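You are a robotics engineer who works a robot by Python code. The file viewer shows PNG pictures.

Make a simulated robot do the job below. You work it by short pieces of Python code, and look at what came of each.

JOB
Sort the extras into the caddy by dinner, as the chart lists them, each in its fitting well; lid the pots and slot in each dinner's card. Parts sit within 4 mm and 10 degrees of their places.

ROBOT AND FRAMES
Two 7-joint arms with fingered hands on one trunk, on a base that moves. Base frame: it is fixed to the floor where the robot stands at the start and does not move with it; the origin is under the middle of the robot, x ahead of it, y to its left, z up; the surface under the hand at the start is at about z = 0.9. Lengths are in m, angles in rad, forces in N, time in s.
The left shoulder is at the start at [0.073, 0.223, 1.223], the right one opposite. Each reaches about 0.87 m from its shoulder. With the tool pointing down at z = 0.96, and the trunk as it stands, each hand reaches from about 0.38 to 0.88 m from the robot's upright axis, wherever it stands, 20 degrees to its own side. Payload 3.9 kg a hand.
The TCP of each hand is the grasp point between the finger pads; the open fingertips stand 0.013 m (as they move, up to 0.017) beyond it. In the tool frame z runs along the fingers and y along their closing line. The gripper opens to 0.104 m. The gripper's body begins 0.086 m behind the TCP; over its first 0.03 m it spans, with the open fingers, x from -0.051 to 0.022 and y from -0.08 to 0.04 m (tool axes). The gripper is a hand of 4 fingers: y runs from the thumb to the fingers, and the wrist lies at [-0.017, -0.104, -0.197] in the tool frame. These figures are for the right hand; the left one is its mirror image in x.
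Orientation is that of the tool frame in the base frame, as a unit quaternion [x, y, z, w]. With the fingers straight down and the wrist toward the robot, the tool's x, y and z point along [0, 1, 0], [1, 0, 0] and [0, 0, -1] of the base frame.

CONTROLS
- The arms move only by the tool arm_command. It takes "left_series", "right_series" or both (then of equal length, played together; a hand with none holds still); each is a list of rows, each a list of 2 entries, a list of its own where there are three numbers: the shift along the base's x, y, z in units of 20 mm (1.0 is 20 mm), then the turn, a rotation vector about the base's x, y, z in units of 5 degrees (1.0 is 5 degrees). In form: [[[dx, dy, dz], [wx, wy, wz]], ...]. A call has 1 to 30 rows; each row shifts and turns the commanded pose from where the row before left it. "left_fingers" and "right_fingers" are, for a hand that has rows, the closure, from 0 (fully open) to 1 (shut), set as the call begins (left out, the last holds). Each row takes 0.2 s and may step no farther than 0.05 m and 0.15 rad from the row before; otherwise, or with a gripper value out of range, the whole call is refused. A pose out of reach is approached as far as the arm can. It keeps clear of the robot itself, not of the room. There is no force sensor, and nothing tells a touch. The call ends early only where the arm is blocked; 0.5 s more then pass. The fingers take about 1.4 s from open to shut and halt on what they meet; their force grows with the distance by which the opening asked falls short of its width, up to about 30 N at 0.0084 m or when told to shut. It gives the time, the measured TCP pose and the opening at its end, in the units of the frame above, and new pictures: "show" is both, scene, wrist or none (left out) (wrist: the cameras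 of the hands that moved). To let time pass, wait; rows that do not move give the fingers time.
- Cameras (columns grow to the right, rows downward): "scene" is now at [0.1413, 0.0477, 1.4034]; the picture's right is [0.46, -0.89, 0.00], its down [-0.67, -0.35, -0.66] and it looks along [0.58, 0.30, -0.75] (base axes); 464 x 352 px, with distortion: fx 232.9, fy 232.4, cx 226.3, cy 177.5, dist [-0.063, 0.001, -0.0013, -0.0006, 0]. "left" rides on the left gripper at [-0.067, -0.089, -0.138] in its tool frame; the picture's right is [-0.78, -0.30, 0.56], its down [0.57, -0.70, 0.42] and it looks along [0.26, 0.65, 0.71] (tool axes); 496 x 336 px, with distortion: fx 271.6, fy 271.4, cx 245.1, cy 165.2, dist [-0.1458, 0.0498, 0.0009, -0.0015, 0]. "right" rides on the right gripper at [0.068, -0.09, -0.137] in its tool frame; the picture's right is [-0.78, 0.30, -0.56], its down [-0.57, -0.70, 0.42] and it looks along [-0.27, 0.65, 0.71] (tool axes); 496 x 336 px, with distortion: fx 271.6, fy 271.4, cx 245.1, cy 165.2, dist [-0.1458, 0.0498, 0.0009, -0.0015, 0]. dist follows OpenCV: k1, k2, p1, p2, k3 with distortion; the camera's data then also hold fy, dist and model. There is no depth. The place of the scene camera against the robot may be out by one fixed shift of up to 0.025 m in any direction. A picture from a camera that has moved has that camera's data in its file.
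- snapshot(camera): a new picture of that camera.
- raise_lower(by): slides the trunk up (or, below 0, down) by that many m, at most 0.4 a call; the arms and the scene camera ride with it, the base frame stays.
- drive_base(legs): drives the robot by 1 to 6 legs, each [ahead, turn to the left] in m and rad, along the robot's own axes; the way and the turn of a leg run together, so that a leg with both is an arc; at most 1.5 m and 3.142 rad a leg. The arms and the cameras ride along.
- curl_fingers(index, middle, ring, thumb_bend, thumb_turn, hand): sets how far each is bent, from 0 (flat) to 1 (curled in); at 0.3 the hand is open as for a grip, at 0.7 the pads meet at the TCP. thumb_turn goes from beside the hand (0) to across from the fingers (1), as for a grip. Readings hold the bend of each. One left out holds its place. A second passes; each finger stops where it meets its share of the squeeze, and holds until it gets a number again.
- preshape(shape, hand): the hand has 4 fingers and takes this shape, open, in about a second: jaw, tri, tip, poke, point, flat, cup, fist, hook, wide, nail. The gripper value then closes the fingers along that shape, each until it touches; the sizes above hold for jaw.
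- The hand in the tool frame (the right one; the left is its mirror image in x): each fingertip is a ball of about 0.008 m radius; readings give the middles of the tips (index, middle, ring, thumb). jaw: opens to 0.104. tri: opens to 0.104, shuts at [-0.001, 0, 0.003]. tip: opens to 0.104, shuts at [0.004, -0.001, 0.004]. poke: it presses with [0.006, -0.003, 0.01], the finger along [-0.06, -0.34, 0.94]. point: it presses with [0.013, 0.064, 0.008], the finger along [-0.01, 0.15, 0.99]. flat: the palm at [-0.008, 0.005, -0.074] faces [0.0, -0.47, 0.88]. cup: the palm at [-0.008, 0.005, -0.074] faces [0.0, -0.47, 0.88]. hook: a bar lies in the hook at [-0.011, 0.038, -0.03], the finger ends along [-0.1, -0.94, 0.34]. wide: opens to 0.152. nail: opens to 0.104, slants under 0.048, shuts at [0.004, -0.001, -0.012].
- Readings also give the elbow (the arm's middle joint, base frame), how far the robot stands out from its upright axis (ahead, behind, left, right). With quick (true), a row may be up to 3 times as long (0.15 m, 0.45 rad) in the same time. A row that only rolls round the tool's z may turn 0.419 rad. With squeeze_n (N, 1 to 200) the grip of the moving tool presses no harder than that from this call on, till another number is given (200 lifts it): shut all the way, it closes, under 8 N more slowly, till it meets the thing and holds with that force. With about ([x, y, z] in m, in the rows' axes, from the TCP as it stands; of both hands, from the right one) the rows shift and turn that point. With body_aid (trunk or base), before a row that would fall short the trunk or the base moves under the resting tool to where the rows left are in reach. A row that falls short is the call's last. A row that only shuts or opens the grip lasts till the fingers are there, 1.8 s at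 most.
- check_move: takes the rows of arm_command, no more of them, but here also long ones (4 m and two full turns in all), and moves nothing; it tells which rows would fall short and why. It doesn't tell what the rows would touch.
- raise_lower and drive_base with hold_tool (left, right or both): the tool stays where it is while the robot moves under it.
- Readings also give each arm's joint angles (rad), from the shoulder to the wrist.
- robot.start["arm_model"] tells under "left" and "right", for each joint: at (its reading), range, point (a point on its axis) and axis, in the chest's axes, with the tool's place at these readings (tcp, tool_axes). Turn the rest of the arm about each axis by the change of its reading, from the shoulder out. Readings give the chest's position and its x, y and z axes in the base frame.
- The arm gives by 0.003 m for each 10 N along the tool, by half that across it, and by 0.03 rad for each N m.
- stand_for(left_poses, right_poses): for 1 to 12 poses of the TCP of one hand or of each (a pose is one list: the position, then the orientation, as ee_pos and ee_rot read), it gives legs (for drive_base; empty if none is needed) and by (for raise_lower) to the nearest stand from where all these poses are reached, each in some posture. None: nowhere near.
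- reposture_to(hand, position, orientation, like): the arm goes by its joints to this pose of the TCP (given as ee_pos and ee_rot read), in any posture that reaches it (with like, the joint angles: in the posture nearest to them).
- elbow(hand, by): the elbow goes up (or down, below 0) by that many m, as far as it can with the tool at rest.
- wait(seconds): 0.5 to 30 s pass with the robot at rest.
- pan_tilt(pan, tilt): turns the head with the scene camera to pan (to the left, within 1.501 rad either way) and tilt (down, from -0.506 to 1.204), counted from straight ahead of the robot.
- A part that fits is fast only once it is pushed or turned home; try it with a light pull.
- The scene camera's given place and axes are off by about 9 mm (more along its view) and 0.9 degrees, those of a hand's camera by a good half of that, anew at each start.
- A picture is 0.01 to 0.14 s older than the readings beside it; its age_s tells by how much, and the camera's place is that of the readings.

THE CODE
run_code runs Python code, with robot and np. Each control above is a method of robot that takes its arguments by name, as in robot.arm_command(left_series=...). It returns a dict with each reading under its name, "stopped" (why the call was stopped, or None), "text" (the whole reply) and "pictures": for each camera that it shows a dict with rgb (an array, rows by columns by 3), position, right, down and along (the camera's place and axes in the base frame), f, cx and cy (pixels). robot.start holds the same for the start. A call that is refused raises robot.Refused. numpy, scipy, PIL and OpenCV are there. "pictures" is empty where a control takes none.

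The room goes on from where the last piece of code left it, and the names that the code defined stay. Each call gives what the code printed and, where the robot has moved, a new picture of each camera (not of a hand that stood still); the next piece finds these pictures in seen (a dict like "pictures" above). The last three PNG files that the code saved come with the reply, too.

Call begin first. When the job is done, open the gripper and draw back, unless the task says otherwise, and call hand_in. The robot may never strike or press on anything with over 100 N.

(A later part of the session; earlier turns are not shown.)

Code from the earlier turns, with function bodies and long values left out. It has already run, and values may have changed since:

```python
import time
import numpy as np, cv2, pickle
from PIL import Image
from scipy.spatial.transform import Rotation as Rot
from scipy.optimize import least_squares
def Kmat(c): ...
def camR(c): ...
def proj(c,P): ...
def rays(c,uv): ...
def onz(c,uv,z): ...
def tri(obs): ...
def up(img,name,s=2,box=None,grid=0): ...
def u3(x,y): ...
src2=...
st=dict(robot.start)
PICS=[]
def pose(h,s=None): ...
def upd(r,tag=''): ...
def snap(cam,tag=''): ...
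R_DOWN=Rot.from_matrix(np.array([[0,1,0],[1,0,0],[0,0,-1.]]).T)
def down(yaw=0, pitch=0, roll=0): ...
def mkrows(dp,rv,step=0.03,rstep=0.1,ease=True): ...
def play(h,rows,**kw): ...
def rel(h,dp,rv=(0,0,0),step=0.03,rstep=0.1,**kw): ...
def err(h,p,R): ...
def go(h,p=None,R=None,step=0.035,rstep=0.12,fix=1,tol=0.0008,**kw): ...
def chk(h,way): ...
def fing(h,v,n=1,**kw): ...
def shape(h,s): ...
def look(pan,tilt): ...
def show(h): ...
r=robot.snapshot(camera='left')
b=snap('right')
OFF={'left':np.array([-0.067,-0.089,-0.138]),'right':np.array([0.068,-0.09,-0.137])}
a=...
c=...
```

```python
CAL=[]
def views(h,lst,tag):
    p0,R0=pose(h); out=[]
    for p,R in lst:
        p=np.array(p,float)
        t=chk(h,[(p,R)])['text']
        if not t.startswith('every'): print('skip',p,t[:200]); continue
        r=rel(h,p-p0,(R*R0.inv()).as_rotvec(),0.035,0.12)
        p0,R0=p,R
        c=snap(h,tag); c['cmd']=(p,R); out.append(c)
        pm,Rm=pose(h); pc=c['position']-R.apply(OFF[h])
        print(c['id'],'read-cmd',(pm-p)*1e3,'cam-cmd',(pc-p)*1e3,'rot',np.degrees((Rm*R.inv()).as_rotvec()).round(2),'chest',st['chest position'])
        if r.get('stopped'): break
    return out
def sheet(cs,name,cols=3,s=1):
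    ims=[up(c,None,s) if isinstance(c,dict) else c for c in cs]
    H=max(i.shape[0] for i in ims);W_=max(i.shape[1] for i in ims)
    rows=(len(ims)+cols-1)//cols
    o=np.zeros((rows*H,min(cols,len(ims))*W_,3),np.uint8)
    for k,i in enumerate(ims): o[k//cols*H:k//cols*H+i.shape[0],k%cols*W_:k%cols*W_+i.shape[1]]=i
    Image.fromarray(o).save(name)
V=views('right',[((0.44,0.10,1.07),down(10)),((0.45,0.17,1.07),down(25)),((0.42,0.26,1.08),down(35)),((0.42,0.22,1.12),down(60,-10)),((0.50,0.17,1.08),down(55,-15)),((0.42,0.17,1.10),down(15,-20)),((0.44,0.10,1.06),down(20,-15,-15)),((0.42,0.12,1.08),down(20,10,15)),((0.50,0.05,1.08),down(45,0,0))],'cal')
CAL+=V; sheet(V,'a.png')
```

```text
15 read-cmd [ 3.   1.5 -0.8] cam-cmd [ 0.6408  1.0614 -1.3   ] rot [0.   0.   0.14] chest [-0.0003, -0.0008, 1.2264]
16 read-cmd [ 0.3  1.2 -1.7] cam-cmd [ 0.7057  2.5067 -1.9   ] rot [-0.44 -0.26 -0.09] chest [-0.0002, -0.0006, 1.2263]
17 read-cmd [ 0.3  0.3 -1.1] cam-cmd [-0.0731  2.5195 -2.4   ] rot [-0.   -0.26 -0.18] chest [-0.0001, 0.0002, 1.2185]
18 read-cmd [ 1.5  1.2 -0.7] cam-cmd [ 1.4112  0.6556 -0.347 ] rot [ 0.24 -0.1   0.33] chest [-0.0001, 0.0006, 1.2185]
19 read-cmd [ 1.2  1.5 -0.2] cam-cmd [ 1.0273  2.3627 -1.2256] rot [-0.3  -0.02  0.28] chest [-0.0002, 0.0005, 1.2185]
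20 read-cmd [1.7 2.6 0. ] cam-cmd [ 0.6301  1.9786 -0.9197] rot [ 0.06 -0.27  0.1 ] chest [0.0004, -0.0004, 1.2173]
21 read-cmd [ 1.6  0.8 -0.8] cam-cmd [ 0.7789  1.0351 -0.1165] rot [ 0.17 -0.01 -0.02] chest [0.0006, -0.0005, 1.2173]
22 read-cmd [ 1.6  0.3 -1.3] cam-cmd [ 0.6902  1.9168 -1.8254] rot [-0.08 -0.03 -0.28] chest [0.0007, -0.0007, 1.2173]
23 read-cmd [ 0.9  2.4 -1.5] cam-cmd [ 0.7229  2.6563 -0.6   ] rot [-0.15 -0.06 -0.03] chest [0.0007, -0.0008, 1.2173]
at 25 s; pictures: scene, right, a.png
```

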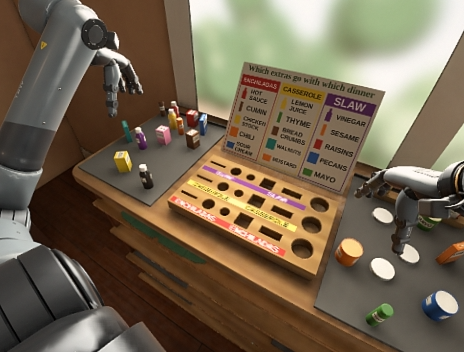

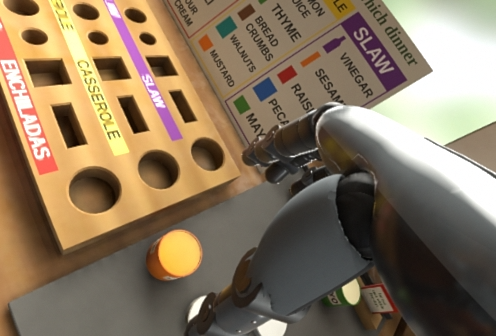

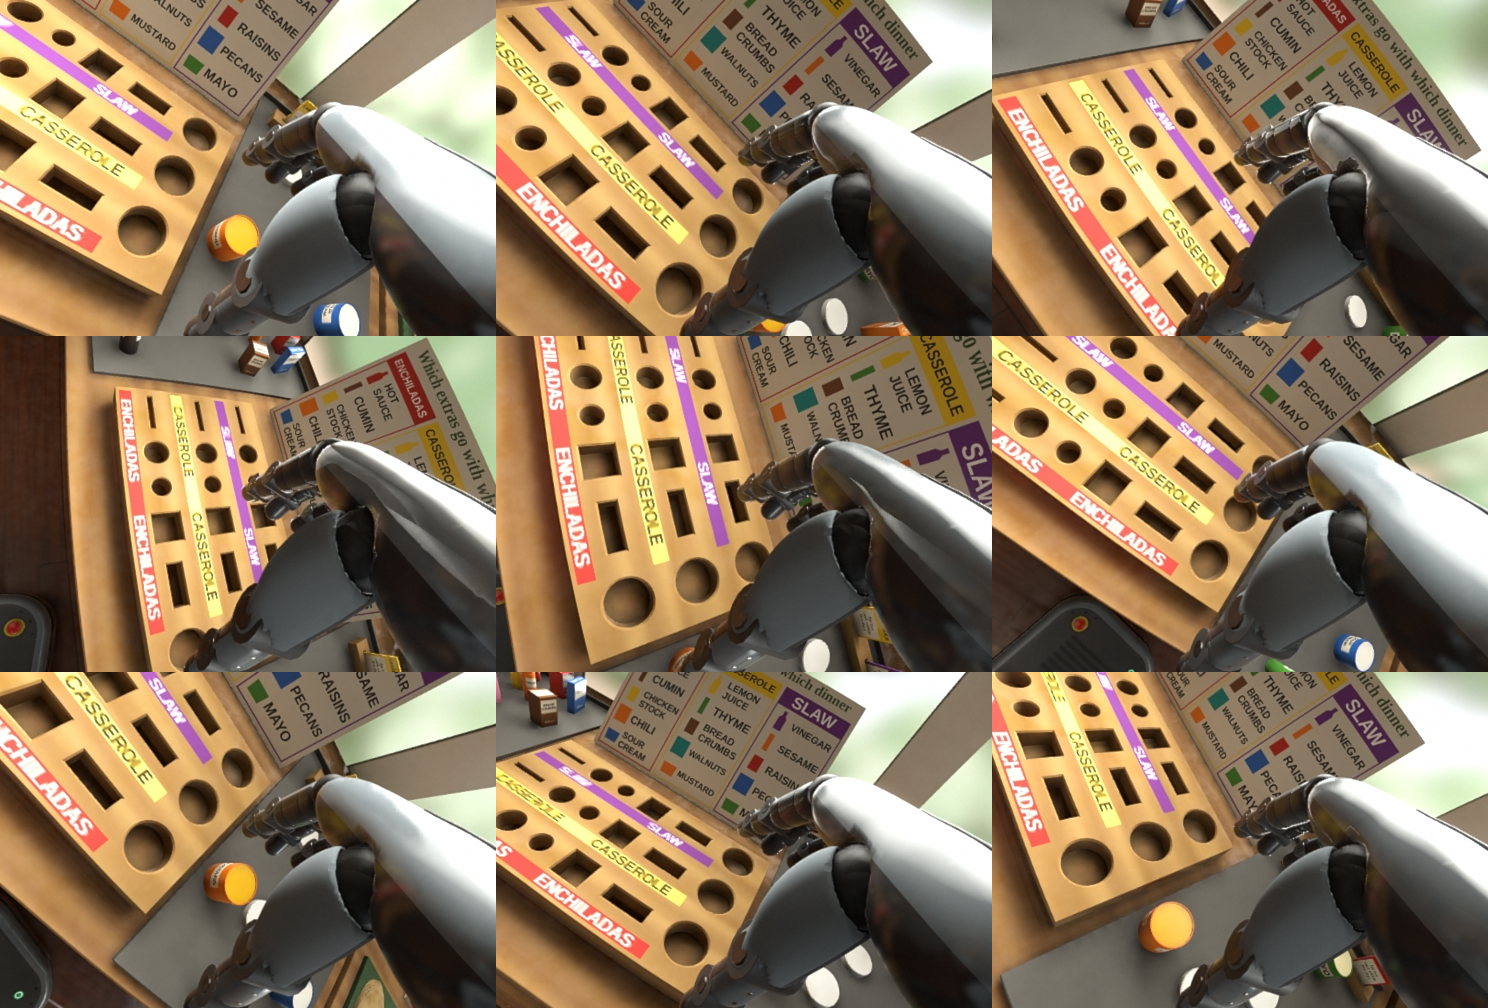

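```python
VR=views('right',[((0.50,-0.08,1.09),down(10,-15)),((0.56,-0.20,1.09),down(15,-15)),((0.66,-0.16,1.09),down(5,-10)),((0.70,-0.22,1.10),down(35,0)),((0.62,-0.26,1.10),down(55,-10)),((0.62,-0.08,1.10),down(-20,0)),((0.50,-0.18,1.16),down(5,0))],'matR')
sheet(VR,'a.png')
VL=views('left',[((0.38,0.52,1.10),down(10)),((0.40,0.46,1.07),down(-5)),((0.44,0.38,1.08),down(-15,-15)),((0.48,0.40,1.09),down(-35,-10)),((0.42,0.45,1.08),down(5,-20)),((0.42,0.52,1.07),down(0,-10,15)),((0.40,0.48,1.08),down(0,10,-15)),((0.48,0.55,1.08),down(-20,0)),((0.40,0.58,1.14),down(20,0))],'cal')
CAL+=VL; sheet(VL,'b.png')
```

```text
24 read-cmd [-0.3 -2.2  0.7] cam-cmd [-0.3988 -2.1284  0.2744] rot [0.01 0.01 0.06] chest [0.0005, -0.0009, 1.2173]
25 read-cmd [ 0.2 -0.8  0.6] cam-cmd [ 0.0208 -3.2602  0.3744] rot [ 0.15  0.1  -0.1 ] chest [0.0007, -0.0007, 1.2173]
26 read-cmd [ 0.1 -0.7 -0.5] cam-cmd [ 0.7227 -1.0898  0.253 ] rot [ 0.03 -0.01 -0.04] chest [-0.0004, 0.0001, 1.2164]
skip [ 0.7  -0.22  1.1 ] right hand would fall short: row 1 (row 1: joint 7 at its end (1 is at the shoulder); short by 0.041 m and 0.314 rad; another posture of the arm reaches the last pose; with body_aid the robot looks fo
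skip [ 0.62 -0.26  1.1 ] right hand would fall short: row 1 (row 1: joint 7 at its end (1 is at the shoulder); short by 0.075 m and 0.611 rad; another posture of the arm reaches the last pose; with body_aid the robot looks fo
27 read-cmd [ 1.3  0.1 -0.5] cam-cmd [0.215  0.5191 0.5   ] rot [-0.03 -0.16  0.21] chest [-0.0003, 0.0001, 1.2164]
28 read-cmd [0.8 0.  0. ] cam-cmd [-1.0159 -0.4972  1.6   ] rot [-0.15 -0.33 -0.06] chest [-0.0003, 0.0004, 1.2164]
29 read-cmd [ 0.5 -0.9  1.4] cam-cmd [ 0.1135 -1.9632  0.4   ] rot [ 0.5  -0.12 -0.02] chest [-0.0004, -0.0001, 1.2164]
30 read-cmd [ 0.  -2.2  0.8] cam-cmd [-1.3992 -1.8118 -0.1   ] rot [ 0.15 -0.33  0.06] chest [-0.0003, -0.0001, 1.2164]
31 read-cmd [-0.8 -1.3  0.3] cam-cmd [-0.321  -2.1887 -0.3327] rot [ 0.1  -0.01  0.23] chest [-0.0004, -0.0001, 1.2185]
32 read-cmd [-0.1 -0.5 -0.4] cam-cmd [-2.4031 -0.4447 -1.1582] rot [-0.25 -0.32  0.24] chest [-0.0006, 0.0, 1.2185]
33 read-cmd [ 0.1 -1.1  0.7] cam-cmd [-1.9442  0.1205 -1.5174] rot [ 0.09 -0.27  0.09] chest [-0.0003, 0.0001, 1.2182]
34 read-cmd [ 0.1 -0.3 -1.2] cam-cmd [-1.1878 -0.6659 -0.3499] rot [-0.05 -0.29  0.22] chest [-0.0005, 0.0001, 1.2182]
35 read-cmd [ 0.4 -1.1  1.6] cam-cmd [-0.594  -2.5    -1.3954] rot [ 0.29 -0.27  0.31] chest [-0.0006, 0.0001, 1.2182]
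36 read-cmd [ 0.  -0.9  2.6] cam-cmd [-1.352  -1.6804  0.6   ] rot [ 0.23 -0.12  0.21] chest [-0.0007, 0.0, 1.2182]
37 read-cmd [ 1.1 -1.4  0.5] cam-cmd [-0.4827 -2.4008 -0.6   ] rot [ 0.38 -0.26  0.11] chest [0.0001, 0.0004, 1.2174]
at 46 s; pictures: scene, right, left, a.png, b.png
```

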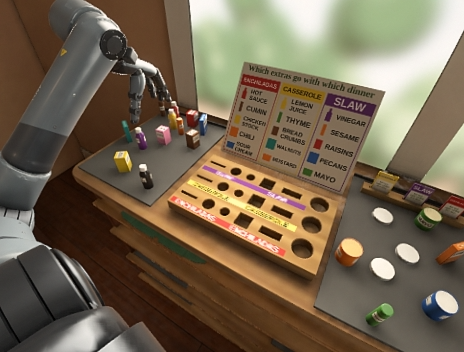

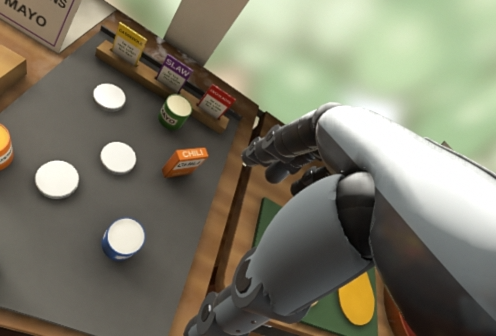

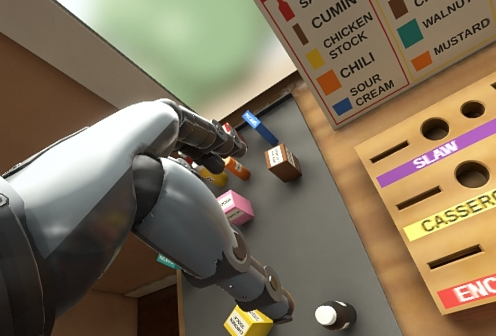

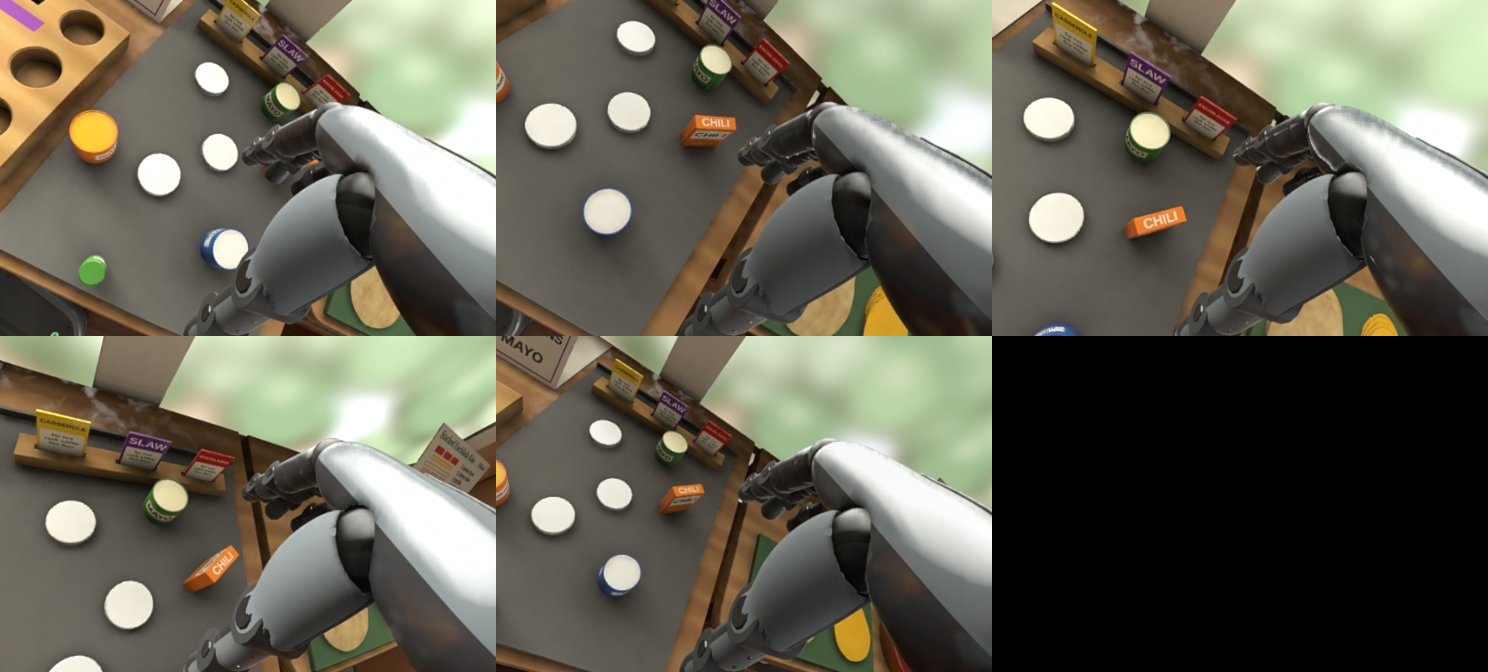

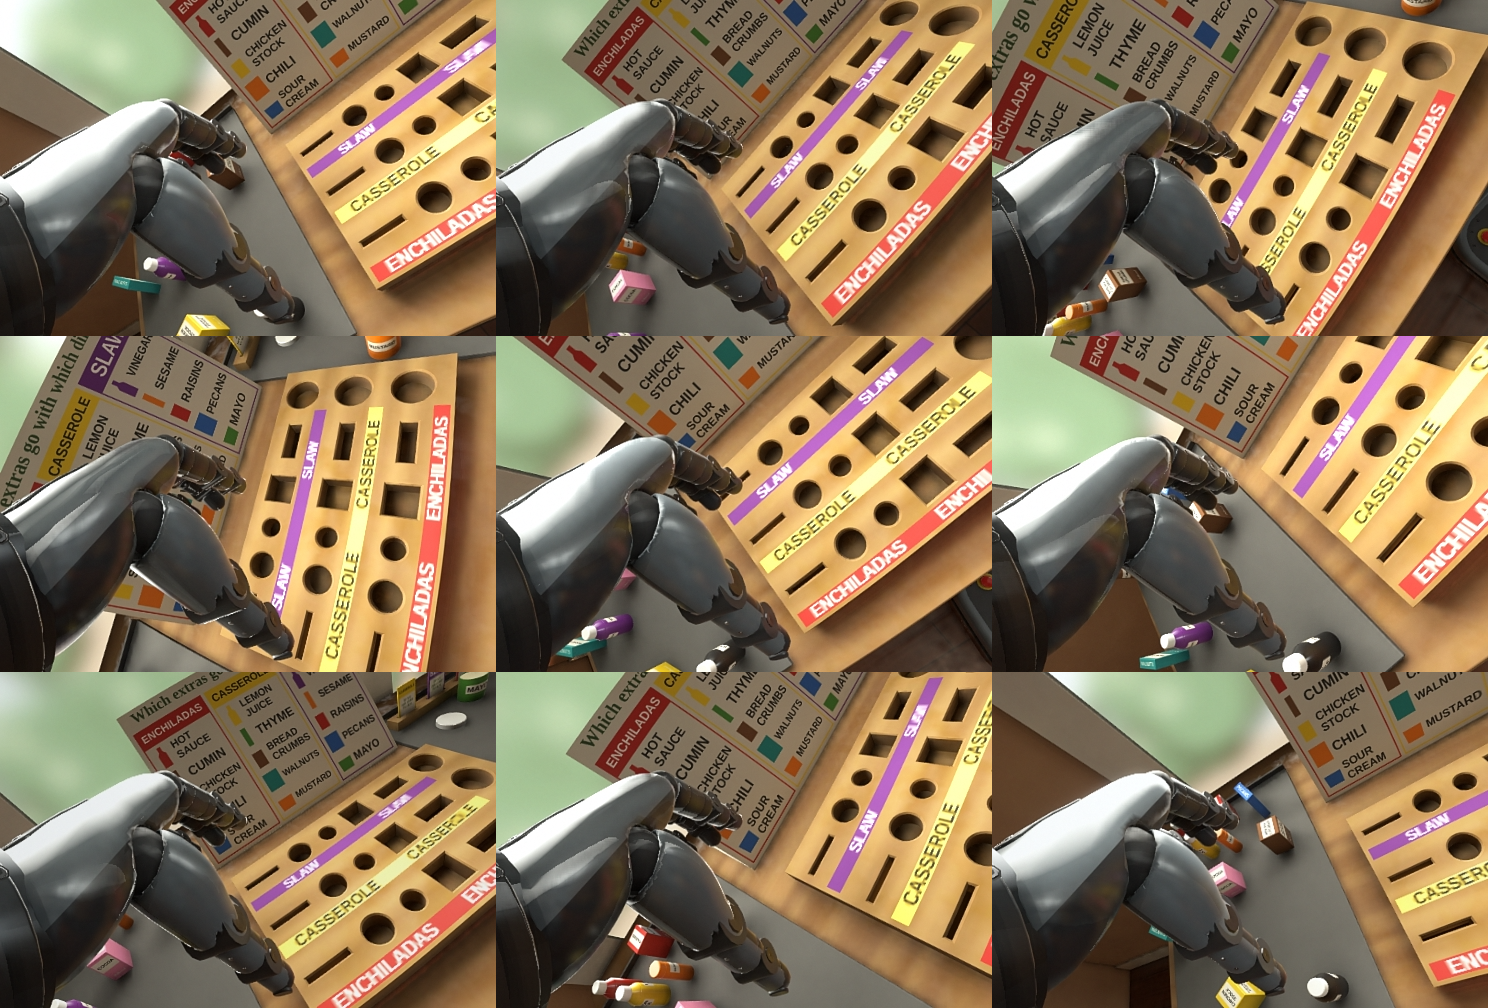

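```python
TH=0.195
def Wf(u,v,z,th=None):
    th=TH if th is None else th
    u,v,z=np.broadcast_arrays(np.asarray(u,float),np.asarray(v,float),np.asarray(z,float))
    return np.stack([u*np.cos(th)-v*np.sin(th),u*np.sin(th)+v*np.cos(th),z],-1)
def Uf(p):
    p=np.asarray(p,float); return np.stack([p[...,0]*np.cos(TH)+p[...,1]*np.sin(TH),-p[...,0]*np.sin(TH)+p[...,1]*np.cos(TH),p[...,2]],-1)
def rect(c,z,ur,vr,res=0.0005,grid=0.02):
    us=np.arange(ur[1],ur[0],-res); vs=np.arange(vr[1],vr[0],-res)
    V_,U_=np.meshgrid(vs,us); P=Wf(U_,V_,z).reshape(-1,3)
    q=(P-c['position'])@camR(c); uv=proj(c,P); bad=(q[:,2]<0.02)|(np.hypot(q[:,0],q[:,1])>1.5*q[:,2]); uv[bad]=-99
    uv=uv.reshape(len(us),len(vs),2).astype(np.float32)
    o=cv2.remap(c['rgb'],uv[...,0],uv[...,1],cv2.INTER_CUBIC)
    if grid:
        for v in np.arange(np.ceil(vr[0]/grid)*grid,vr[1],grid):
            X=int(round((vr[1]-v)/res)); cv2.line(o,(X,0),(X,10),(0,255,255),1); cv2.putText(o,'%d'%round(v*100),(X-8,22),0,.35,(0,255,255),1)
        for u in np.arange(np.ceil(ur[0]/grid)*grid,ur[1],grid):
            Y=int(round((ur[1]-u)/res)); cv2.line(o,(0,Y),(10,Y),(0,255,255),1); cv2.putText(o,'%d'%round(u*100),(12,Y+4),0,.35,(0,255,255),1)
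    return o
Image.fromarray(np.vstack([rect(PICS[i],0.938,(0.40,0.68),(-0.02,0.44)) for i in (20,33)])).save('a.png')
```

```text
at 46 s; pictures: a.png
```

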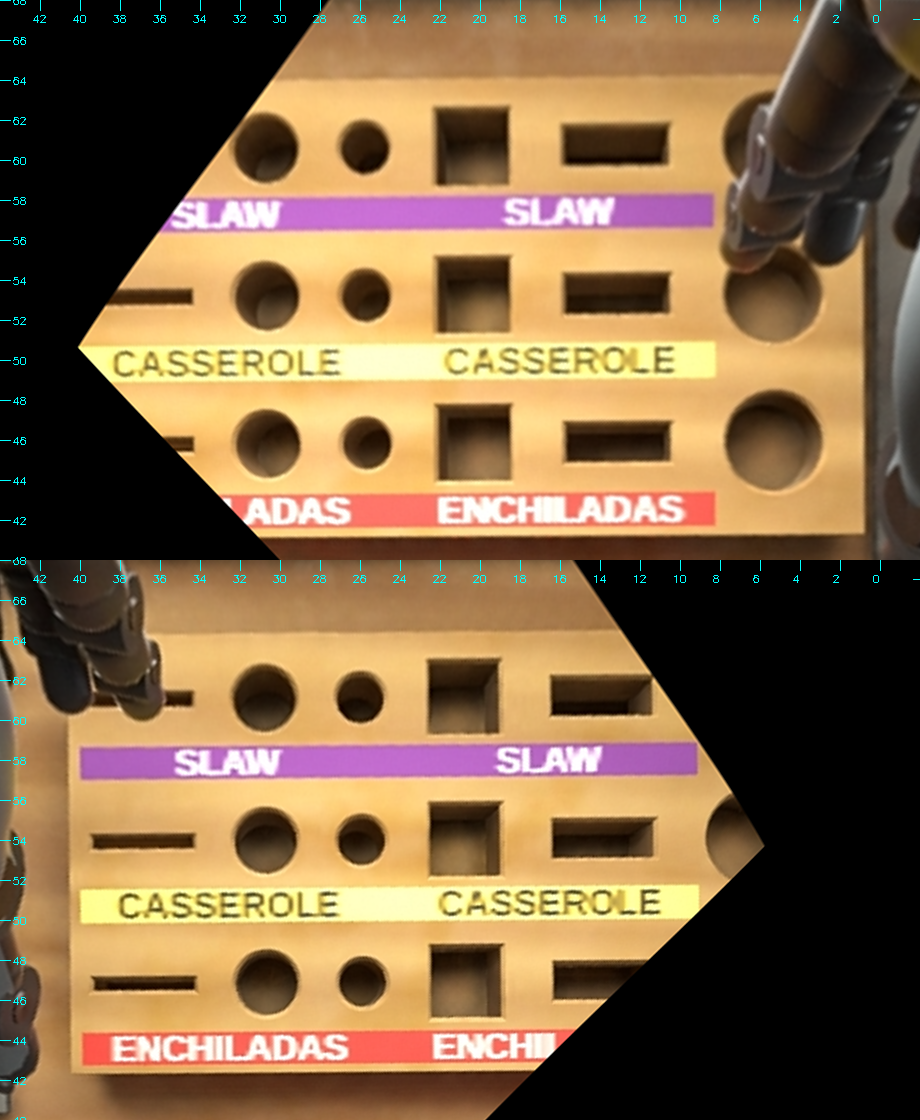

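```python
src3=r'''
from scipy.ndimage import map_coordinates, gaussian_filter1d
OFF={'left':np.array([-0.0665,-0.0895,-0.1375]),'right':np.array([0.0675,-0.0895,-0.1375])}
CAXES={'left':np.array([[-0.7749,-0.2967,0.558],[0.5736,-0.7008,0.424],[0.2653,0.6487,0.7133]]).T,'right':np.array([[-0.7775,0.2937,-0.556],[-0.57,-0.703,0.4252],[-0.266,0.6475,0.7141]]).T}
MOUNT={'left':np.zeros(6),'right':np.zeros(6),'scene':np.zeros(6)}
def toolpose(c):
    h=c['cam']; p,R=pose(h,c['st']); Rt=Rot.from_matrix(camR(c))*Rot.from_matrix(CAXES[h]).inv()
    return 0.5*(p+c['position']-Rt.apply(OFF[h])),Rt
def mkcam(c,pos,Rm):
    d=dict(c); d['position']=np.array(pos); d['right'],d['down'],d['along']=Rm[:,0],Rm[:,1],Rm[:,2]; return d
def camat(c,p,Rt,m=None):
    h=c['cam']; m=MOUNT[h] if m is None else m
    return mkcam(c,p+Rt.apply(OFF[h]+m[:3]),(Rt*Rot.from_rotvec(m[3:])*Rot.from_matrix(CAXES[h])).as_matrix())
def cal(c,m=None,e=None):
    h=c['cam']; m=MOUNT[h] if m is None else m
    if e is None: e=c.get('e',np.zeros(6))
    if h=='scene':
        Rm=camR(c)
        return mkcam(c,c['position']+Rm@m[:3]+e[:3],Rot.from_rotvec(e[3:]).as_matrix()@Rm@Rot.from_rotvec(m[3:]).as_matrix())
    if 'tp' not in c: c['tp']=toolpose(c)
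    p,Rt=c['tp']
    return camat(c,p+e[:3],Rot.from_rotvec(e[3:])*Rt,m)
HP=np.array([(236,168),(258,132),(298,112),(323,97),(348,100),(500,180),(500,340),(176,340),(202,292),(238,256),(270,205),(262,186)])
def handmask(c):
    m=np.ones(c['rgb'].shape[:2],np.uint8)
    if c['cam']=='right': cv2.fillPoly(m,[HP],0)
    if c['cam']=='left':
        q=HP.copy(); q[:,0]=490-q[:,0]; cv2.fillPoly(m,[q],0)
    if 'mask' in c: m=m&c['mask']
    m[:3]=0;m[-3:]=0;m[:,:3]=0;m[:,-3:]=0
    return m
# caddy geometry g: pitch, v0..v5, slotL,slotW, dBot,dJar,sq,boxL,boxW,dPot, stripU,stripW,stripV0,stripV1
G0=np.array([0.0725,0.163,0.102,0.053,0,-0.070,-0.148,0.052,0.007,0.032,0.024,0.037,0.052,0.020,0.048,-0.033,0.0165,-0.117,0.195])
def caddy_pts(g):
    P=[];N=[];T=[]
    def circ(cu,cv,d,n):
        a=np.arange(n)*2*np.pi/n
        for x in a: P.append((cu+d/2*np.cos(x),cv+d/2*np.sin(x)));N.append((np.cos(x),np.sin(x)));T.append(0)
    def rec(cu,cv,du,dv,nu,nv,t=0):
        for s in(-1,1):
            for k in (np.arange(nv)+1)/(nv+1)-.5: P.append((cu+s*du/2,cv+k*dv));N.append((s,0));T.append(t)
            for k in (np.arange(nu)+1)/(nu+1)-.5: P.append((cu+k*du,cv+s*dv/2));N.append((0,s));T.append(t)
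    for r in(-1,0,1):
        u=r*g[0]
        rec(u,g[1],g[8],g[7],1,5);circ(u,g[2],g[9],16);circ(u,g[3],g[10],12);rec(u,g[4],g[11],g[11],4,4);rec(u,g[5],g[13],g[12],2,5);circ(u,g[6],g[14],20)
        rec(u+g[15],(g[17]+g[18])/2,g[16],g[18]-g[17],2,16,r+2)
    return np.array(P),np.array(N),np.array(T)
def cw(cp,P,dz=0):
    P=np.atleast_2d(P); c,s=np.cos(cp[3]),np.sin(cp[3])
    return np.c_[cp[0]+c*P[:,0]-s*P[:,1],cp[1]+s*P[:,0]+c*P[:,1],np.full(len(P),cp[2]+dz)]
def chan(c):
    im=(c['rgb'].astype(np.float32)/255); r,g,b=im[...,0],im[...,1],im[...,2]
    return {0:(r+g)/2,1:g-r*.5,2:-g,3:g-b}
def edge_search(img,uv,n,rng,sig=0.6,minc=0.02):
    t=np.arange(-rng-1.5,rng+1.51,0.25); X=uv[:,None,:]+t[None,:,None]*n[:,None,:]
    tt=np.c_[-n[:,1],n[:,0]]
    prof=sum(map_coordinates(img,[X[...,1]+k*tt[:,None,1],X[...,0]+k*tt[:,None,0]],order=1,mode='nearest') for k in(-.7,0,.7))/3
    d=gaussian_filter1d(prof,sig*4,axis=1,order=1)*4
    sc=d*np.exp(-.5*(t/(rng*.9))**2)[None]; sc[:,np.abs(t)>rng]=-9
    k=sc.argmax(1); ii=np.arange(len(k))
    for _ in range(4):
        k=np.clip(k+(d[ii,np.clip(k+1,0,len(t)-1)]>d[ii,k]).astype(int)-(d[ii,np.clip(k-1,0,len(t)-1)]>d[ii,k]).astype(int),1,len(t)-2)
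    a,b,cc=d[ii,k-1],d[ii,k],d[ii,k+1]; off=np.clip(.5*(a-cc)/(a-2*b+cc-1e-9),-1,1)
    s=t[k]+off*.25
    return s,(b>minc)&(np.abs(s)<rng),b
def caddy_meas(c,cc,cp,g,rng,use=None):
    P,N,T=caddy_pts(g); X=cw(cp,P); Tn=np.c_[-N[:,1],N[:,0]]
    q=(X-cc['position'])@camR(cc)
    uv=proj(cc,X); t=proj(cc,cw(cp,P+1e-4*Tn))-uv; n=np.c_[-t[:,1],t[:,0]]; n/=np.linalg.norm(n,axis=1)[:,None]
    n*=np.sign(((proj(cc,cw(cp,P+1e-4*N))-uv)*n).sum(1))[:,None]
    m=handmask(c); H,W_=m.shape
    ok=(q[:,2]>0.03)&(np.hypot(q[:,0],q[:,1])<1.5*q[:,2])&(uv[:,0]>0)&(uv[:,0]<W_-1)&(uv[:,1]>0)&(uv[:,1]<H-1)
    ok[ok]=m[uv[ok,1].astype(int),uv[ok,0].astype(int)]>0
    if use is not None: ok&=use
    ch=chan(c); s=np.zeros(len(P))
    for k in range(4):
        i=np.where(ok&(T==k))[0]
        if len(i): s[i],o,b=edge_search(ch[k],uv[i],n[i],rng); ok[i]=o
    i=np.where(ok)[0]
    return i,uv[i]+s[i,None]*n[i],n[i]
def draw(cc,Ps,s=2,box=None,col=(0,255,255),img=None):
    o=up(cc,None,s,box) if img is None else img; x0,y0=(0,0) if box is None else box[:2]
    Ps=np.atleast_2d(Ps); q=(Ps-cc['position'])@camR(cc); k=(q[:,2]>0.02)&(np.hypot(q[:,0],q[:,1])<1.6*q[:,2])
    if k.any():
      for x,y in proj(cc,Ps[k]):
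        X,Y=int(round((x-x0+.5)*s-.5)),int(round((y-y0+.5)*s-.5))
        if 0<=X<o.shape[1]-1 and 0<=Y<o.shape[0]-1: o[Y:Y+2,X:X+2]=col
    return o
'''
open('lib3.py','w').write(src3); exec(src3)
for h in('left','right'):
    cs=[c for c in PICS if c['cam']==h and c['id'] not in (9,10,11,12,13,14)]
    Ms=Rot.from_quat([(pose(h,c['st'])[1].inv()*Rot.from_matrix(camR(c))).as_quat() for c in cs]); m=Ms.mean()
    CAXES[h]=m.as_matrix(); o=np.array([pose(h,c['st'])[1].inv().apply(c['position']-pose(h,c['st'])[0]) for c in cs]); OFF[h]=o.mean(0)
    print(h,OFF[h],o.std(0),(Ms*m.inv()).as_rotvec().std(0))
cp=np.r_[Wf(0.536,0.205,0.938),TH]; g=G0.copy()
# per-picture free pose fit first
for c in CAL:
    e=np.zeros(6)
    for rng in(8,6,4,2.5,2):
        i,uv,n=caddy_meas(c,cal(c,e=e),cp,g,rng); X=cw(cp,caddy_pts(g)[0][i])
        f=lambda e:np.r_[((proj(cal(c,e=e),X)-uv)*n).sum(1),e[:3]/0.003,e[3:]/0.01]
        r=least_squares(f,e,loss='soft_l1',f_scale=0.7,x_scale=0.003); e=r.x
    c['e0']=e; print(c['id'],len(i),np.median(np.abs(r.fun)).round(2),e*1e3)
```

```text
left [-0.0667 -0.0897 -0.1372] [0.0007 0.0005 0.0011] [0.001  0.002  0.0012]
right [ 0.068  -0.0901 -0.1372] [0.0008 0.0009 0.0009] [0.0013 0.0015 0.0021]
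15 227 0.5 [ 6.773   3.1999  0.4554  0.576  16.2642 -1.659 ]
16 328 0.54 [ 7.1539  6.956  -0.5687 -4.8911 12.7486 -3.9944]
17 277 0.39 [ 8.2869  8.0208 -3.2012 -4.361   1.348  -4.9765]
18 285 0.35 [ 3.4355 13.3087 -6.283  -4.5277  5.1932 -3.9921]
19 326 0.42 [ 3.7585 10.8353 -5.8092 -2.1431 12.7447 -4.6007]
20 306 0.41 [ 5.916   3.8815 -5.1271 -1.3703 13.9173 -6.5495]
21 166 0.57 [  5.7682   6.7266   0.262  -11.2565  20.3053  -7.7257]
22 344 0.39 [ 7.2229  6.7873  2.0454 -2.9402  9.5121 -2.089 ]
23 300 0.36 [ 4.5497 10.7343 -2.7262  3.2002 16.4406 -1.559 ]
29 235 0.41 [ -4.8705  -0.9918   1.8406  -4.1422   0.1727 -10.2461]
30 338 0.4 [ -4.6649   1.3917   3.3325  -8.2471   3.636  -11.1813]
31 315 0.39 [ -6.2036   3.3725   4.1513 -13.6841   4.3832 -11.3427]
32 349 0.35 [ -6.1932   2.4567   4.179  -12.238    2.9529 -10.0993]
33 298 0.36 [-4.7795  0.3224  3.7277 -8.2788  1.9771 -9.1897]
34 182 0.47 [-5.7719 -2.0072  3.6205 -1.7948 -5.4645 -8.1051]
35 338 0.36 [ -5.4494   1.0299   1.849   -8.3344   2.6757 -10.4199]
36 233 0.32 [-6.0447 -2.0808  2.3639 -3.1439  3.4604 -9.9865]
37 114 0.32 [-4.6851 -3.6308  1.7167 -1.1806  1.0435 -5.5773]
at 46 s; pictures: none, as the robot has not moved
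```

```python
from scipy.sparse import lil_matrix
def BA(cs,cp,g,init,iters=2,freeg=True):
    cams0=[init[c['id']] for c in cs]; nP=len(cs)
    x=np.r_[cp,g,MOUNT['left'],MOUNT['right'],MOUNT['scene'],np.zeros(6*nP)]; ng=len(g); g0=g.copy()
    o=4+ng; mi={'left':o,'right':o+6,'scene':o+12}; eo=o+18
    for it in range(iters):
        M=[]
        for k,c in enumerate(cs):
            if it==0: cc,cp_,g_=cams0[k],cp,g
            else: cc,cp_,g_=cal(c,x[mi[c['cam']]:mi[c['cam']]+6],x[eo+6*k:eo+6*k+6]),x[:4],x[4:o]
            M.append(caddy_meas(c,cc,cp_,g_,2.5 if it==0 else 1.8))
        def f(x):
            X=cw(x[:4],caddy_pts(x[4:o])[0]); R_=[]
            for k,c in enumerate(cs):
                i,uv,n=M[k]; e=x[eo+6*k:eo+6*k+6]
                rr=((proj(cal(c,x[mi[c['cam']]:mi[c['cam']]+6],e),X[i])-uv)*n).sum(1)/0.6
                R_.append(np.sign(rr)*np.sqrt(2*(np.sqrt(1+rr*rr*4)-1)/4)); R_.append(e[:3]/0.0006);R_.append(e[3:]/0.0015)
            for h in mi:
                m=x[mi[h]:mi[h]+6]; R_.append(m[:3]/(0.004 if h!='scene' else 0.015)); R_.append(m[3:]/0.01)
            R_.append([x[4+4]*1e5]); R_.append((x[4:o]-g0)/(0.005 if freeg else 1e-6))
            return np.concatenate(R_)
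        r=least_squares(f,x,x_scale=0.001,max_nfev=15); x=r.x
    C=np.linalg.inv(r.jac.T@r.jac); sd=np.sqrt(np.diag(C))
    return x,sd,r
init={c['id']:cal(c,e=c['e0']) for c in CAL}
t0=time.time(); x,sd,r=BA(CAL,cp,g,init); print(time.time()-t0)
o=4+len(g)
print('cp',x[:4],sd[:4]); print('g',x[4:o]*1e3); print('L',x[o:o+6]*1e3,sd[o:o+6]*1e3); print('R',x[o+6:o+12]*1e3,sd[o+6:o+12]*1e3)
print(x[o+18:].reshape(-1,6)*1e3, np.median(np.abs(r.fun)))
```

```text
33.476367712020874
cp [0.4928 0.3037 0.9339 0.2065] [0.0006 0.0005 0.0008 0.0017]
g [  73.9896  167.0166  103.5104   53.8893   -0.      -71.6644 -149.3322   52.2999    7.8225   33.6771   25.6783   37.6636   52.4465   20.7394   49.6399
  -33.5386   17.5211 -120.3247  199.4426]
L [-0.8462 -3.9408 -5.8745  2.0123 -1.8366 -2.831 ] [0.6606 0.6397 0.8248 1.1417 0.9669 1.785 ]
R [-4.2227 12.165   0.7712  4.3847  3.331  -8.0954] [0.6423 0.6013 0.8194 1.0556 0.9789 1.7742]
[[-0.24    0.0945  0.1819 -0.1031 -0.0922  0.0842]
 [ 0.0198  0.4853 -0.1916 -0.2331 -0.0425  0.5966]
 [ 0.7593 -0.0891 -0.1083 -0.6998 -0.7963  0.2006]
 [-0.1861  0.1569 -0.6806 -0.3012  0.1345  0.5844]
 [ 0.7598 -0.1331 -0.4964 -0.1288 -0.2001 -0.6272]
 [-0.2256 -0.3148  0.0805  0.0827  0.5375 -0.6349]
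 [-0.2473  0.555   0.6242  0.3513  0.1132  0.8699]
 [-0.0976 -0.0754  0.5612  0.0836 -0.5041 -0.1638]
 [-0.2683 -0.2607 -0.1034  0.5168  1.2973 -1.0397]
 [-0.3212  0.1589 -0.2374  0.4915  0.8063 -0.8515]
 [ 0.4759  0.2109 -0.0137  0.3192  0.2649  0.4076]
 [-0.19   -0.1264  0.0498 -0.7665 -0.004  -0.4122]
 [ 0.3489 -0.4917  0.7981 -1.8531 -0.5123 -0.1028]
 [ 0.218  -0.5469 -0.0234 -0.0048 -0.1728  0.2927]
 [-0.289   0.1785  0.3719  0.2914 -0.1838 -0.1407]
 [ 0.017   0.004  -0.2792 -0.4552  0.4066  1.5857]
 [-0.3443 -0.1826 -0.5293  0.6303  0.8868 -0.7863]
 [-0.1869  0.3782 -0.0037  0.4308  0.2344  0.2512]] 0.40003991432879615
at 46 s; pictures: none, as the robot has not moved
```

```python
CP=x[:4].copy(); G=x[4:o].copy(); MOUNT['left']=x[o:o+6].copy(); MOUNT['right']=x[o+6:o+12].copy()
for k,c in enumerate(CAL): c['e']=x[o+18+6*k:o+24+6*k]
TH=CP[3]
def ball(cc,p,r,n=24):
    d=p-cc['position']; d/=np.linalg.norm(d); a=np.cross(d,[0,0,1.]); a/=np.linalg.norm(a); b=np.cross(d,a); t=np.arange(n)*2*np.pi/n
    return p+r*(np.cos(t)[:,None]*a+np.sin(t)[:,None]*b)
def tips(c,h=None):
    h=h or c['cam']
    if h==c['cam']:
        p,R=c.setdefault('tp',toolpose(c)); e=c.get('e',np.zeros(6)); p=p+e[:3]; R=Rot.from_rotvec(e[3:])*R
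    else: p,R=pose(h,c['st'])
    return p+R.apply(c['st'][h+'_fingertips'])
ims=[]
for i,box in((20,(160,110,360,336)),(33,(140,110,340,336))):
    c=PICS[i]; cc=cal(c); im=draw(cc,np.vstack([ball(cc,t,0.008) for t in tips(c)]),3,box)
    c0=cal(c,np.zeros(6)); im=draw(c0,np.vstack([ball(c0,t,0.008) for t in tips(c)]),3,box,(255,0,0),im); ims.append(im)
sheet(ims,'a.png',2)
```

```text
at 46 s; pictures: a.png
```

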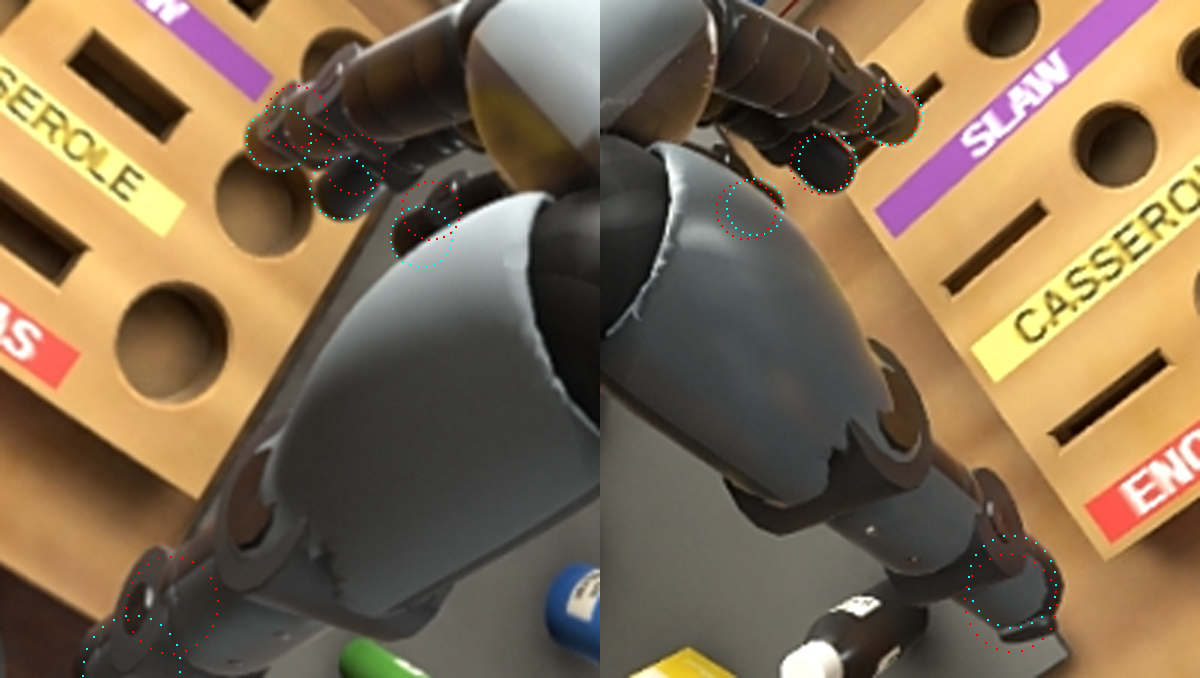

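```python
src4=r'''
def reloc(c,cp=None,g=None,rngs=(4,2.5,2),sp=0.0006,sr=0.0015,e=None,use=None):
    cp=CP if cp is None else cp; g=G if g is None else g
    e=np.zeros(6) if e is None else e
    for rng in rngs:
        i,uv,n=caddy_meas(c,cal(c,e=e),cp,g,rng,use); X=cw(cp,caddy_pts(g)[0][i])
        if len(i)<20: return None
        def f(e):
            rr=((proj(cal(c,e=e),X)-uv)*n).sum(1)/0.6
            return np.r_[np.sign(rr)*np.sqrt(2*(np.sqrt(1+rr*rr*4)-1)/4),e[:3]/sp,e[3:]/sr]
        r=least_squares(f,e,x_scale=0.001); e=r.x
    c['e']=e; return len(i),float(np.median(np.abs(r.fun[:-6]))*.6),e*1e3
_a=np.arange(40)*2*np.pi/40
def part_verts(pt):
    if pt[0]=='cyl':
        _,d,z0,z1=pt; return np.vstack([np.c_[d/2*np.cos(_a),d/2*np.sin(_a),np.full(40,z)] for z in(z0,z1)])
    _,lx,ly,z0,z1=pt; return np.array([(sx*lx/2,sy*ly/2,z) for z in(z0,z1) for sx in(-1,1) for sy in(-1,1)])
def parts(o):
    k=o['kind']
    if k=='cyl': return [('cyl',o['d'],0,o['h'])]
    if k=='box': return [('box',o['lx'],o['ly'],0,o['h'])]
    if k=='bottle': return [('cyl',o['d'],0,o['hb']),('cyl',o['dc'],o['hc'],o['h'])]
def oR(o): return Rot.from_rotvec([o.get('rx',0),o.get('ry',0),0])*Rot.from_rotvec([0,0,o.get('yaw',0)])
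def overts(o):
    R=oR(o); p=np.array([o['x'],o['y'],o['z']]); piv=np.array([0,0,o.get('piv',0)])
    return [p+piv+R.apply(part_verts(pt)-piv) for pt in parts(o)]
def norml(cc,P):
    q=(P-cc['position'])@camR(cc); return q[:,:2]/np.maximum(q[:,2:],1e-3)
def hullN(cc,V):
    n=norml(cc,V); i=cv2.convexHull((n*1e3).astype(np.float32),returnPoints=False).ravel(); Hh=n[i]
    E=np.roll(Hh,-1,0)-Hh; N=np.c_[E[:,1],-E[:,0]]; N/=np.linalg.norm(N,axis=1)[:,None]+1e-12
    if ((Hh-Hh.mean(0))*N).sum()<0: N=-N
    return Hh,N
def sdist(Hh,N,p): return (p@N.T-(Hh*N).sum(1)).max(1)
def n2pix(cc,n): return proj(cc,cc['position']+np.c_[n,np.ones(len(n))]@camR(cc).T)
def pix2n(cc,uv): return cv2.undistortPointsIter(np.asarray(uv,float).reshape(-1,1,2),Kmat(cc),np.array(cc['dist'],float),None,None,(3,50,1e-9)).reshape(-1,2)
def contour(cc,V,ds):
    Hh,N=hullN(cc,V); E=np.roll(Hh,-1,0)-Hh; L=np.linalg.norm(E,axis=1); S=np.r_[0,np.cumsum(L)]
    s=np.arange(0,S[-1],ds/cc['f']); k=np.searchsorted(S,s,side='right')-1
    return Hh[k]+E[k]*((s-S[k])/L[k])[:,None],N[k]
def cedge(img,uv,n,rng):
    t=np.arange(-rng-1.5,rng+1.51,0.25); X=uv[:,None,:]+t[None,:,None]*n[:,None,:]; tt=np.c_[-n[:,1],n[:,0]]
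    D=0
    for ch in range(3):
        prof=sum(map_coordinates(img[...,ch],[X[...,1]+k*tt[:,None,1],X[...,0]+k*tt[:,None,0]],order=1,mode='nearest') for k in(-.7,0,.7))/3
        D=D+(gaussian_filter1d(prof,2.4,axis=1,order=1)*4)**2
    d=np.sqrt(D); sc=np.sqrt(d)*np.exp(-.5*(t/(rng*1.0))**2)[None]; sc[:,np.abs(t)>rng]=-9
    k=sc.argmax(1); ii=np.arange(len(k))
    for _ in range(6):
        k=np.clip(k+(d[ii,np.clip(k+1,0,len(t)-1)]>d[ii,k]).astype(int)-(d[ii,np.clip(k-1,0,len(t)-1)]>d[ii,k]).astype(int),1,len(t)-2)
    a,b,c_=d[ii,k-1],d[ii,k],d[ii,k+1]; s=t[k]+.25*np.clip(.5*(a-c_)/(a-2*b+c_-1e-9),-1,1)
    return s,(b>0.018)&(np.abs(s)<rng)
def cimg(c):
    if 'ci' not in c:
        im=c['rgb'].astype(np.float32)/255; y=im.mean(2)
        c['ci']=np.dstack([y,(im[...,0]-im[...,1])*1.2,((im[...,0]+im[...,1])/2-im[...,2])*1.0])
    return c['ci']
def omeas(c,cc,o,rng,others=(),ds=2.0):
    Vs=overts(o); out=[]; m=handmask(c); H,W_=m.shape
    q=(Vs[0]-cc['position'])@camR(cc)
    if q[:,2].min()<0.02: return [np.zeros((0,2)) for V in Vs]
    for j,V in enumerate(Vs):
        p,N=contour(cc,V,ds); uv=n2pix(cc,p); n=n2pix(cc,p+1e-4*N)-uv; n/=np.linalg.norm(n,axis=1)[:,None]
        ok=(np.linalg.norm(p,axis=1)<1.45)&(uv[:,0]>0)&(uv[:,0]<W_-1)&(uv[:,1]>0)&(uv[:,1]<H-1)
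        ok[ok]=m[uv[ok,1].astype(int),uv[ok,0].astype(int)]>0
        if o['kind']=='bottle' and j==0:
            top=V[40:]; ok&=sdist(*hullN(cc,np.vstack([top,Vs[1]])),p)>1.5/cc['f']
        if o['kind']=='bottle' and j==1:
            ok&=sdist(*hullN(cc,V[:40]),p)>1.0/cc['f']
        dme=np.linalg.norm(V.mean(0)[:2]-cc['position'][:2])
        for b in others:
            if b is o: continue
            for Vb in overts(b):
                if ((Vb-cc['position'])@camR(cc))[:,2].min()>0.02 and np.linalg.norm(Vb.mean(0)[:2]-cc['position'][:2])<dme: ok&=sdist(*hullN(cc,Vb),p)>2/cc['f']
        if ok.sum()==0: out.append(np.zeros((0,2))); continue
        s,k=cedge(cimg(c),uv[ok],n[ok],rng); w=(uv[ok]+s[:,None]*n[ok])[k]
        out.append(pix2n(cc,w) if len(w) else np.zeros((0,2)))
    return out
def rob(rr): return np.sign(rr)*np.sqrt(np.log1p(rr*rr))
def ofit(o,cs,keys,rngs=(5,3,2,1.5),others=(),prior=None,verbose=True,ccs=None):
    ccs=[cal(c) for c in cs] if ccs is None else ccs; x0=np.array([o.get(k,0.) for k in keys]); x=x0.copy()
    sp=np.array([(prior or {}).get(k,0.5 if k in('yaw','rx','ry') else 0.02) for k in keys])
    for rng in rngs:
        M=[omeas(c,cc,o,rng,others) for c,cc in zip(cs,ccs)]
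        def f(x):
            b=dict(o); b.update(zip(keys,x)); Vs=overts(b); R_=[(x-x0)/sp]
            for cc,m in zip(ccs,M):
                for V,p in zip(Vs,m):
                    if len(p): R_.append(rob(sdist(*hullN(cc,V),p)*cc['f']/max(0.6,rng/3)))
            return np.concatenate(R_)
        r=least_squares(f,x,x_scale=[0.05 if k in('yaw','rx','ry') else 0.001 for k in keys],diff_step=None,max_nfev=25); x=r.x; o.update(zip(keys,map(float,x)))
    sd=np.sqrt(np.diag(np.linalg.inv(r.jac.T@r.jac)))
    if verbose: print(o.get('name'),' '.join('%s=%.1f(%.1f)'%((k,np.degrees(v),np.degrees(s)) if k in('yaw','rx','ry') else (k,v*1e3,s*1e3)) for k,v,s in zip(keys,x,sd)),'n',[sum(map(len,m)) for m in M],'med %.2f'%np.median(np.abs(r.fun[len(keys):])))
    return o
def ocrop(c,o,size=180,cc=None,pad=1.5,extra=()):
    cc=cal(c) if cc is None else cc; Vs=overts(o)
    if ((Vs[0]-cc['position'])@camR(cc))[:,2].min()<0.02 or np.linalg.norm(norml(cc,Vs[0]),axis=1).max()>1.6: return None
    uv=proj(cc,np.vstack(Vs)); ctr=(uv.max(0)+uv.min(0))/2; half=max((uv.max(0)-uv.min(0)).max()/2*pad,12); s=size/2/half
    H,W_=c['rgb'].shape[:2]
    if not(0<ctr[0]<W_ and 0<ctr[1]<H): return None
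    A=np.array([[s,0,size/2-s*ctr[0]],[0,s,size/2-s*ctr[1]]]); im=cv2.warpAffine(c['rgb'],A,(size,size),flags=cv2.INTER_CUBIC)
    for V in list(Vs)+list(extra):
        for X,Y in n2pix(cc,contour(cc,V,5/s)[0])@A[:,:2].T+A[:,2]:
            if 0<=X<size-1 and 0<=Y<size-1: im[int(round(Y)),int(round(X))]=(0,255,255)
    cv2.putText(im,str(c['id']),(2,12),0,.4,(255,255,0),1)
    return im
def vis(c,o):
    cc=cal(c); V=np.vstack(overts(o)); q=(V-cc['position'])@camR(cc)
    if q[:,2].min()<0.02 or np.linalg.norm(norml(cc,V),axis=1).max()>1.45: return 0
    uv=proj(cc,V); m=handmask(c); H,W_=m.shape; ok=(uv[:,0]>0)&(uv[:,0]<W_-1)&(uv[:,1]>0)&(uv[:,1]<H-1)
    ok[ok]=m[uv[ok,1].astype(int),uv[ok,0].astype(int)]>0
    return ok.mean()
'''
open('lib4.py','w').write(src4); exec(src4)
SC=[c for c in PICS if c['cam']=='scene']
for c in SC: print(c['id'],reloc(c,rngs=(6,5,3,2,1.5),sp=0.015,sr=0.015))
O={}
def T(*a): return tri([(cal(PICS[i]),np.array(uv,float)) for i,uv in a])
init=dict(lidA=T((24,(212,77)),(25,(140,37)),(26,(57,118)),(27,(70,186)),(28,(109,96))),
lidB=T((24,(220,151)),(25,(133,111)),(26,(64,217)),(27,(129,269)),(28,(118,157))),
lidC=T((24,(159,173)),(25,(55,125)),(28,(57,179)),(1,(126,249))),
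sour=T((24,(229,249)),(25,(111,212)),(28,(125,236))),mayo=T((24,(286,96)),(25,(218,58)),(26,(158,129)),(27,(170,160))),
mustard=T((24,(93,130)),(23,(179,253)),(21,(240,212)),(15,(239,236))),chili=T((25,(219,122)),(26,(168,220)),(27,(223,227)),(28,(192,155))),
thyme=T((24,(92,271)),(0,(332,243)),(4,(231,263))))
for k,v in init.items(): print(k,v)
```

```text
0 (362, 0.13611856589435112, array([ 10.2403,  15.2427,  -5.842 , -13.5018,   8.6281,  -9.6079]))
3 (367, 0.1255830579874554, array([  7.1758,  16.8333,  -6.0019, -14.8707,   2.5118,  -9.9577]))
4 (345, 0.14734009086314004, array([15.0419, 11.0453, -3.1197, -3.602 , 15.7253, -9.1869]))
5 (362, 0.15643644660105352, array([  9.5873,  13.1205,  -7.3606, -12.6265,   9.9796,  -7.497 ]))
8 (363, 0.12498816975781693, array([  8.5719,  15.7551,  -6.0808, -14.2886,   5.0415,  -9.3859]))
lidA (array([0.6955, 0.0287, 0.914 ]), [0.5, 0.6, 0.8, 1.1, 0.5])
lidB (array([ 0.6188, -0.0544,  0.9154]), [0.2, 0.7, 0.6, 0.8, 0.2])
lidC (array([ 0.5394, -0.0188,  0.9122]), [0.5, 0.1, 0.2, 0.2])
sour (array([ 0.5216, -0.1352,  0.9488]), [0.5, 0.8, 0.9])
mayo (array([ 0.746 , -0.0664,  0.9515]), [1.2, 1.4, 1.7, 0.7])
mustard (array([0.5122, 0.0582, 0.9514]), [1.2, 0.5, 0.9, 1.8])
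chili (array([ 0.6689, -0.1359,  0.9722]), [1.1, 0.6, 0.8, 0.9])
thyme (array([ 0.419 , -0.0387,  0.9721]), [0.2, 0.1, 0.1])
at 46 s; pictures: none, as the robot has not moved
```

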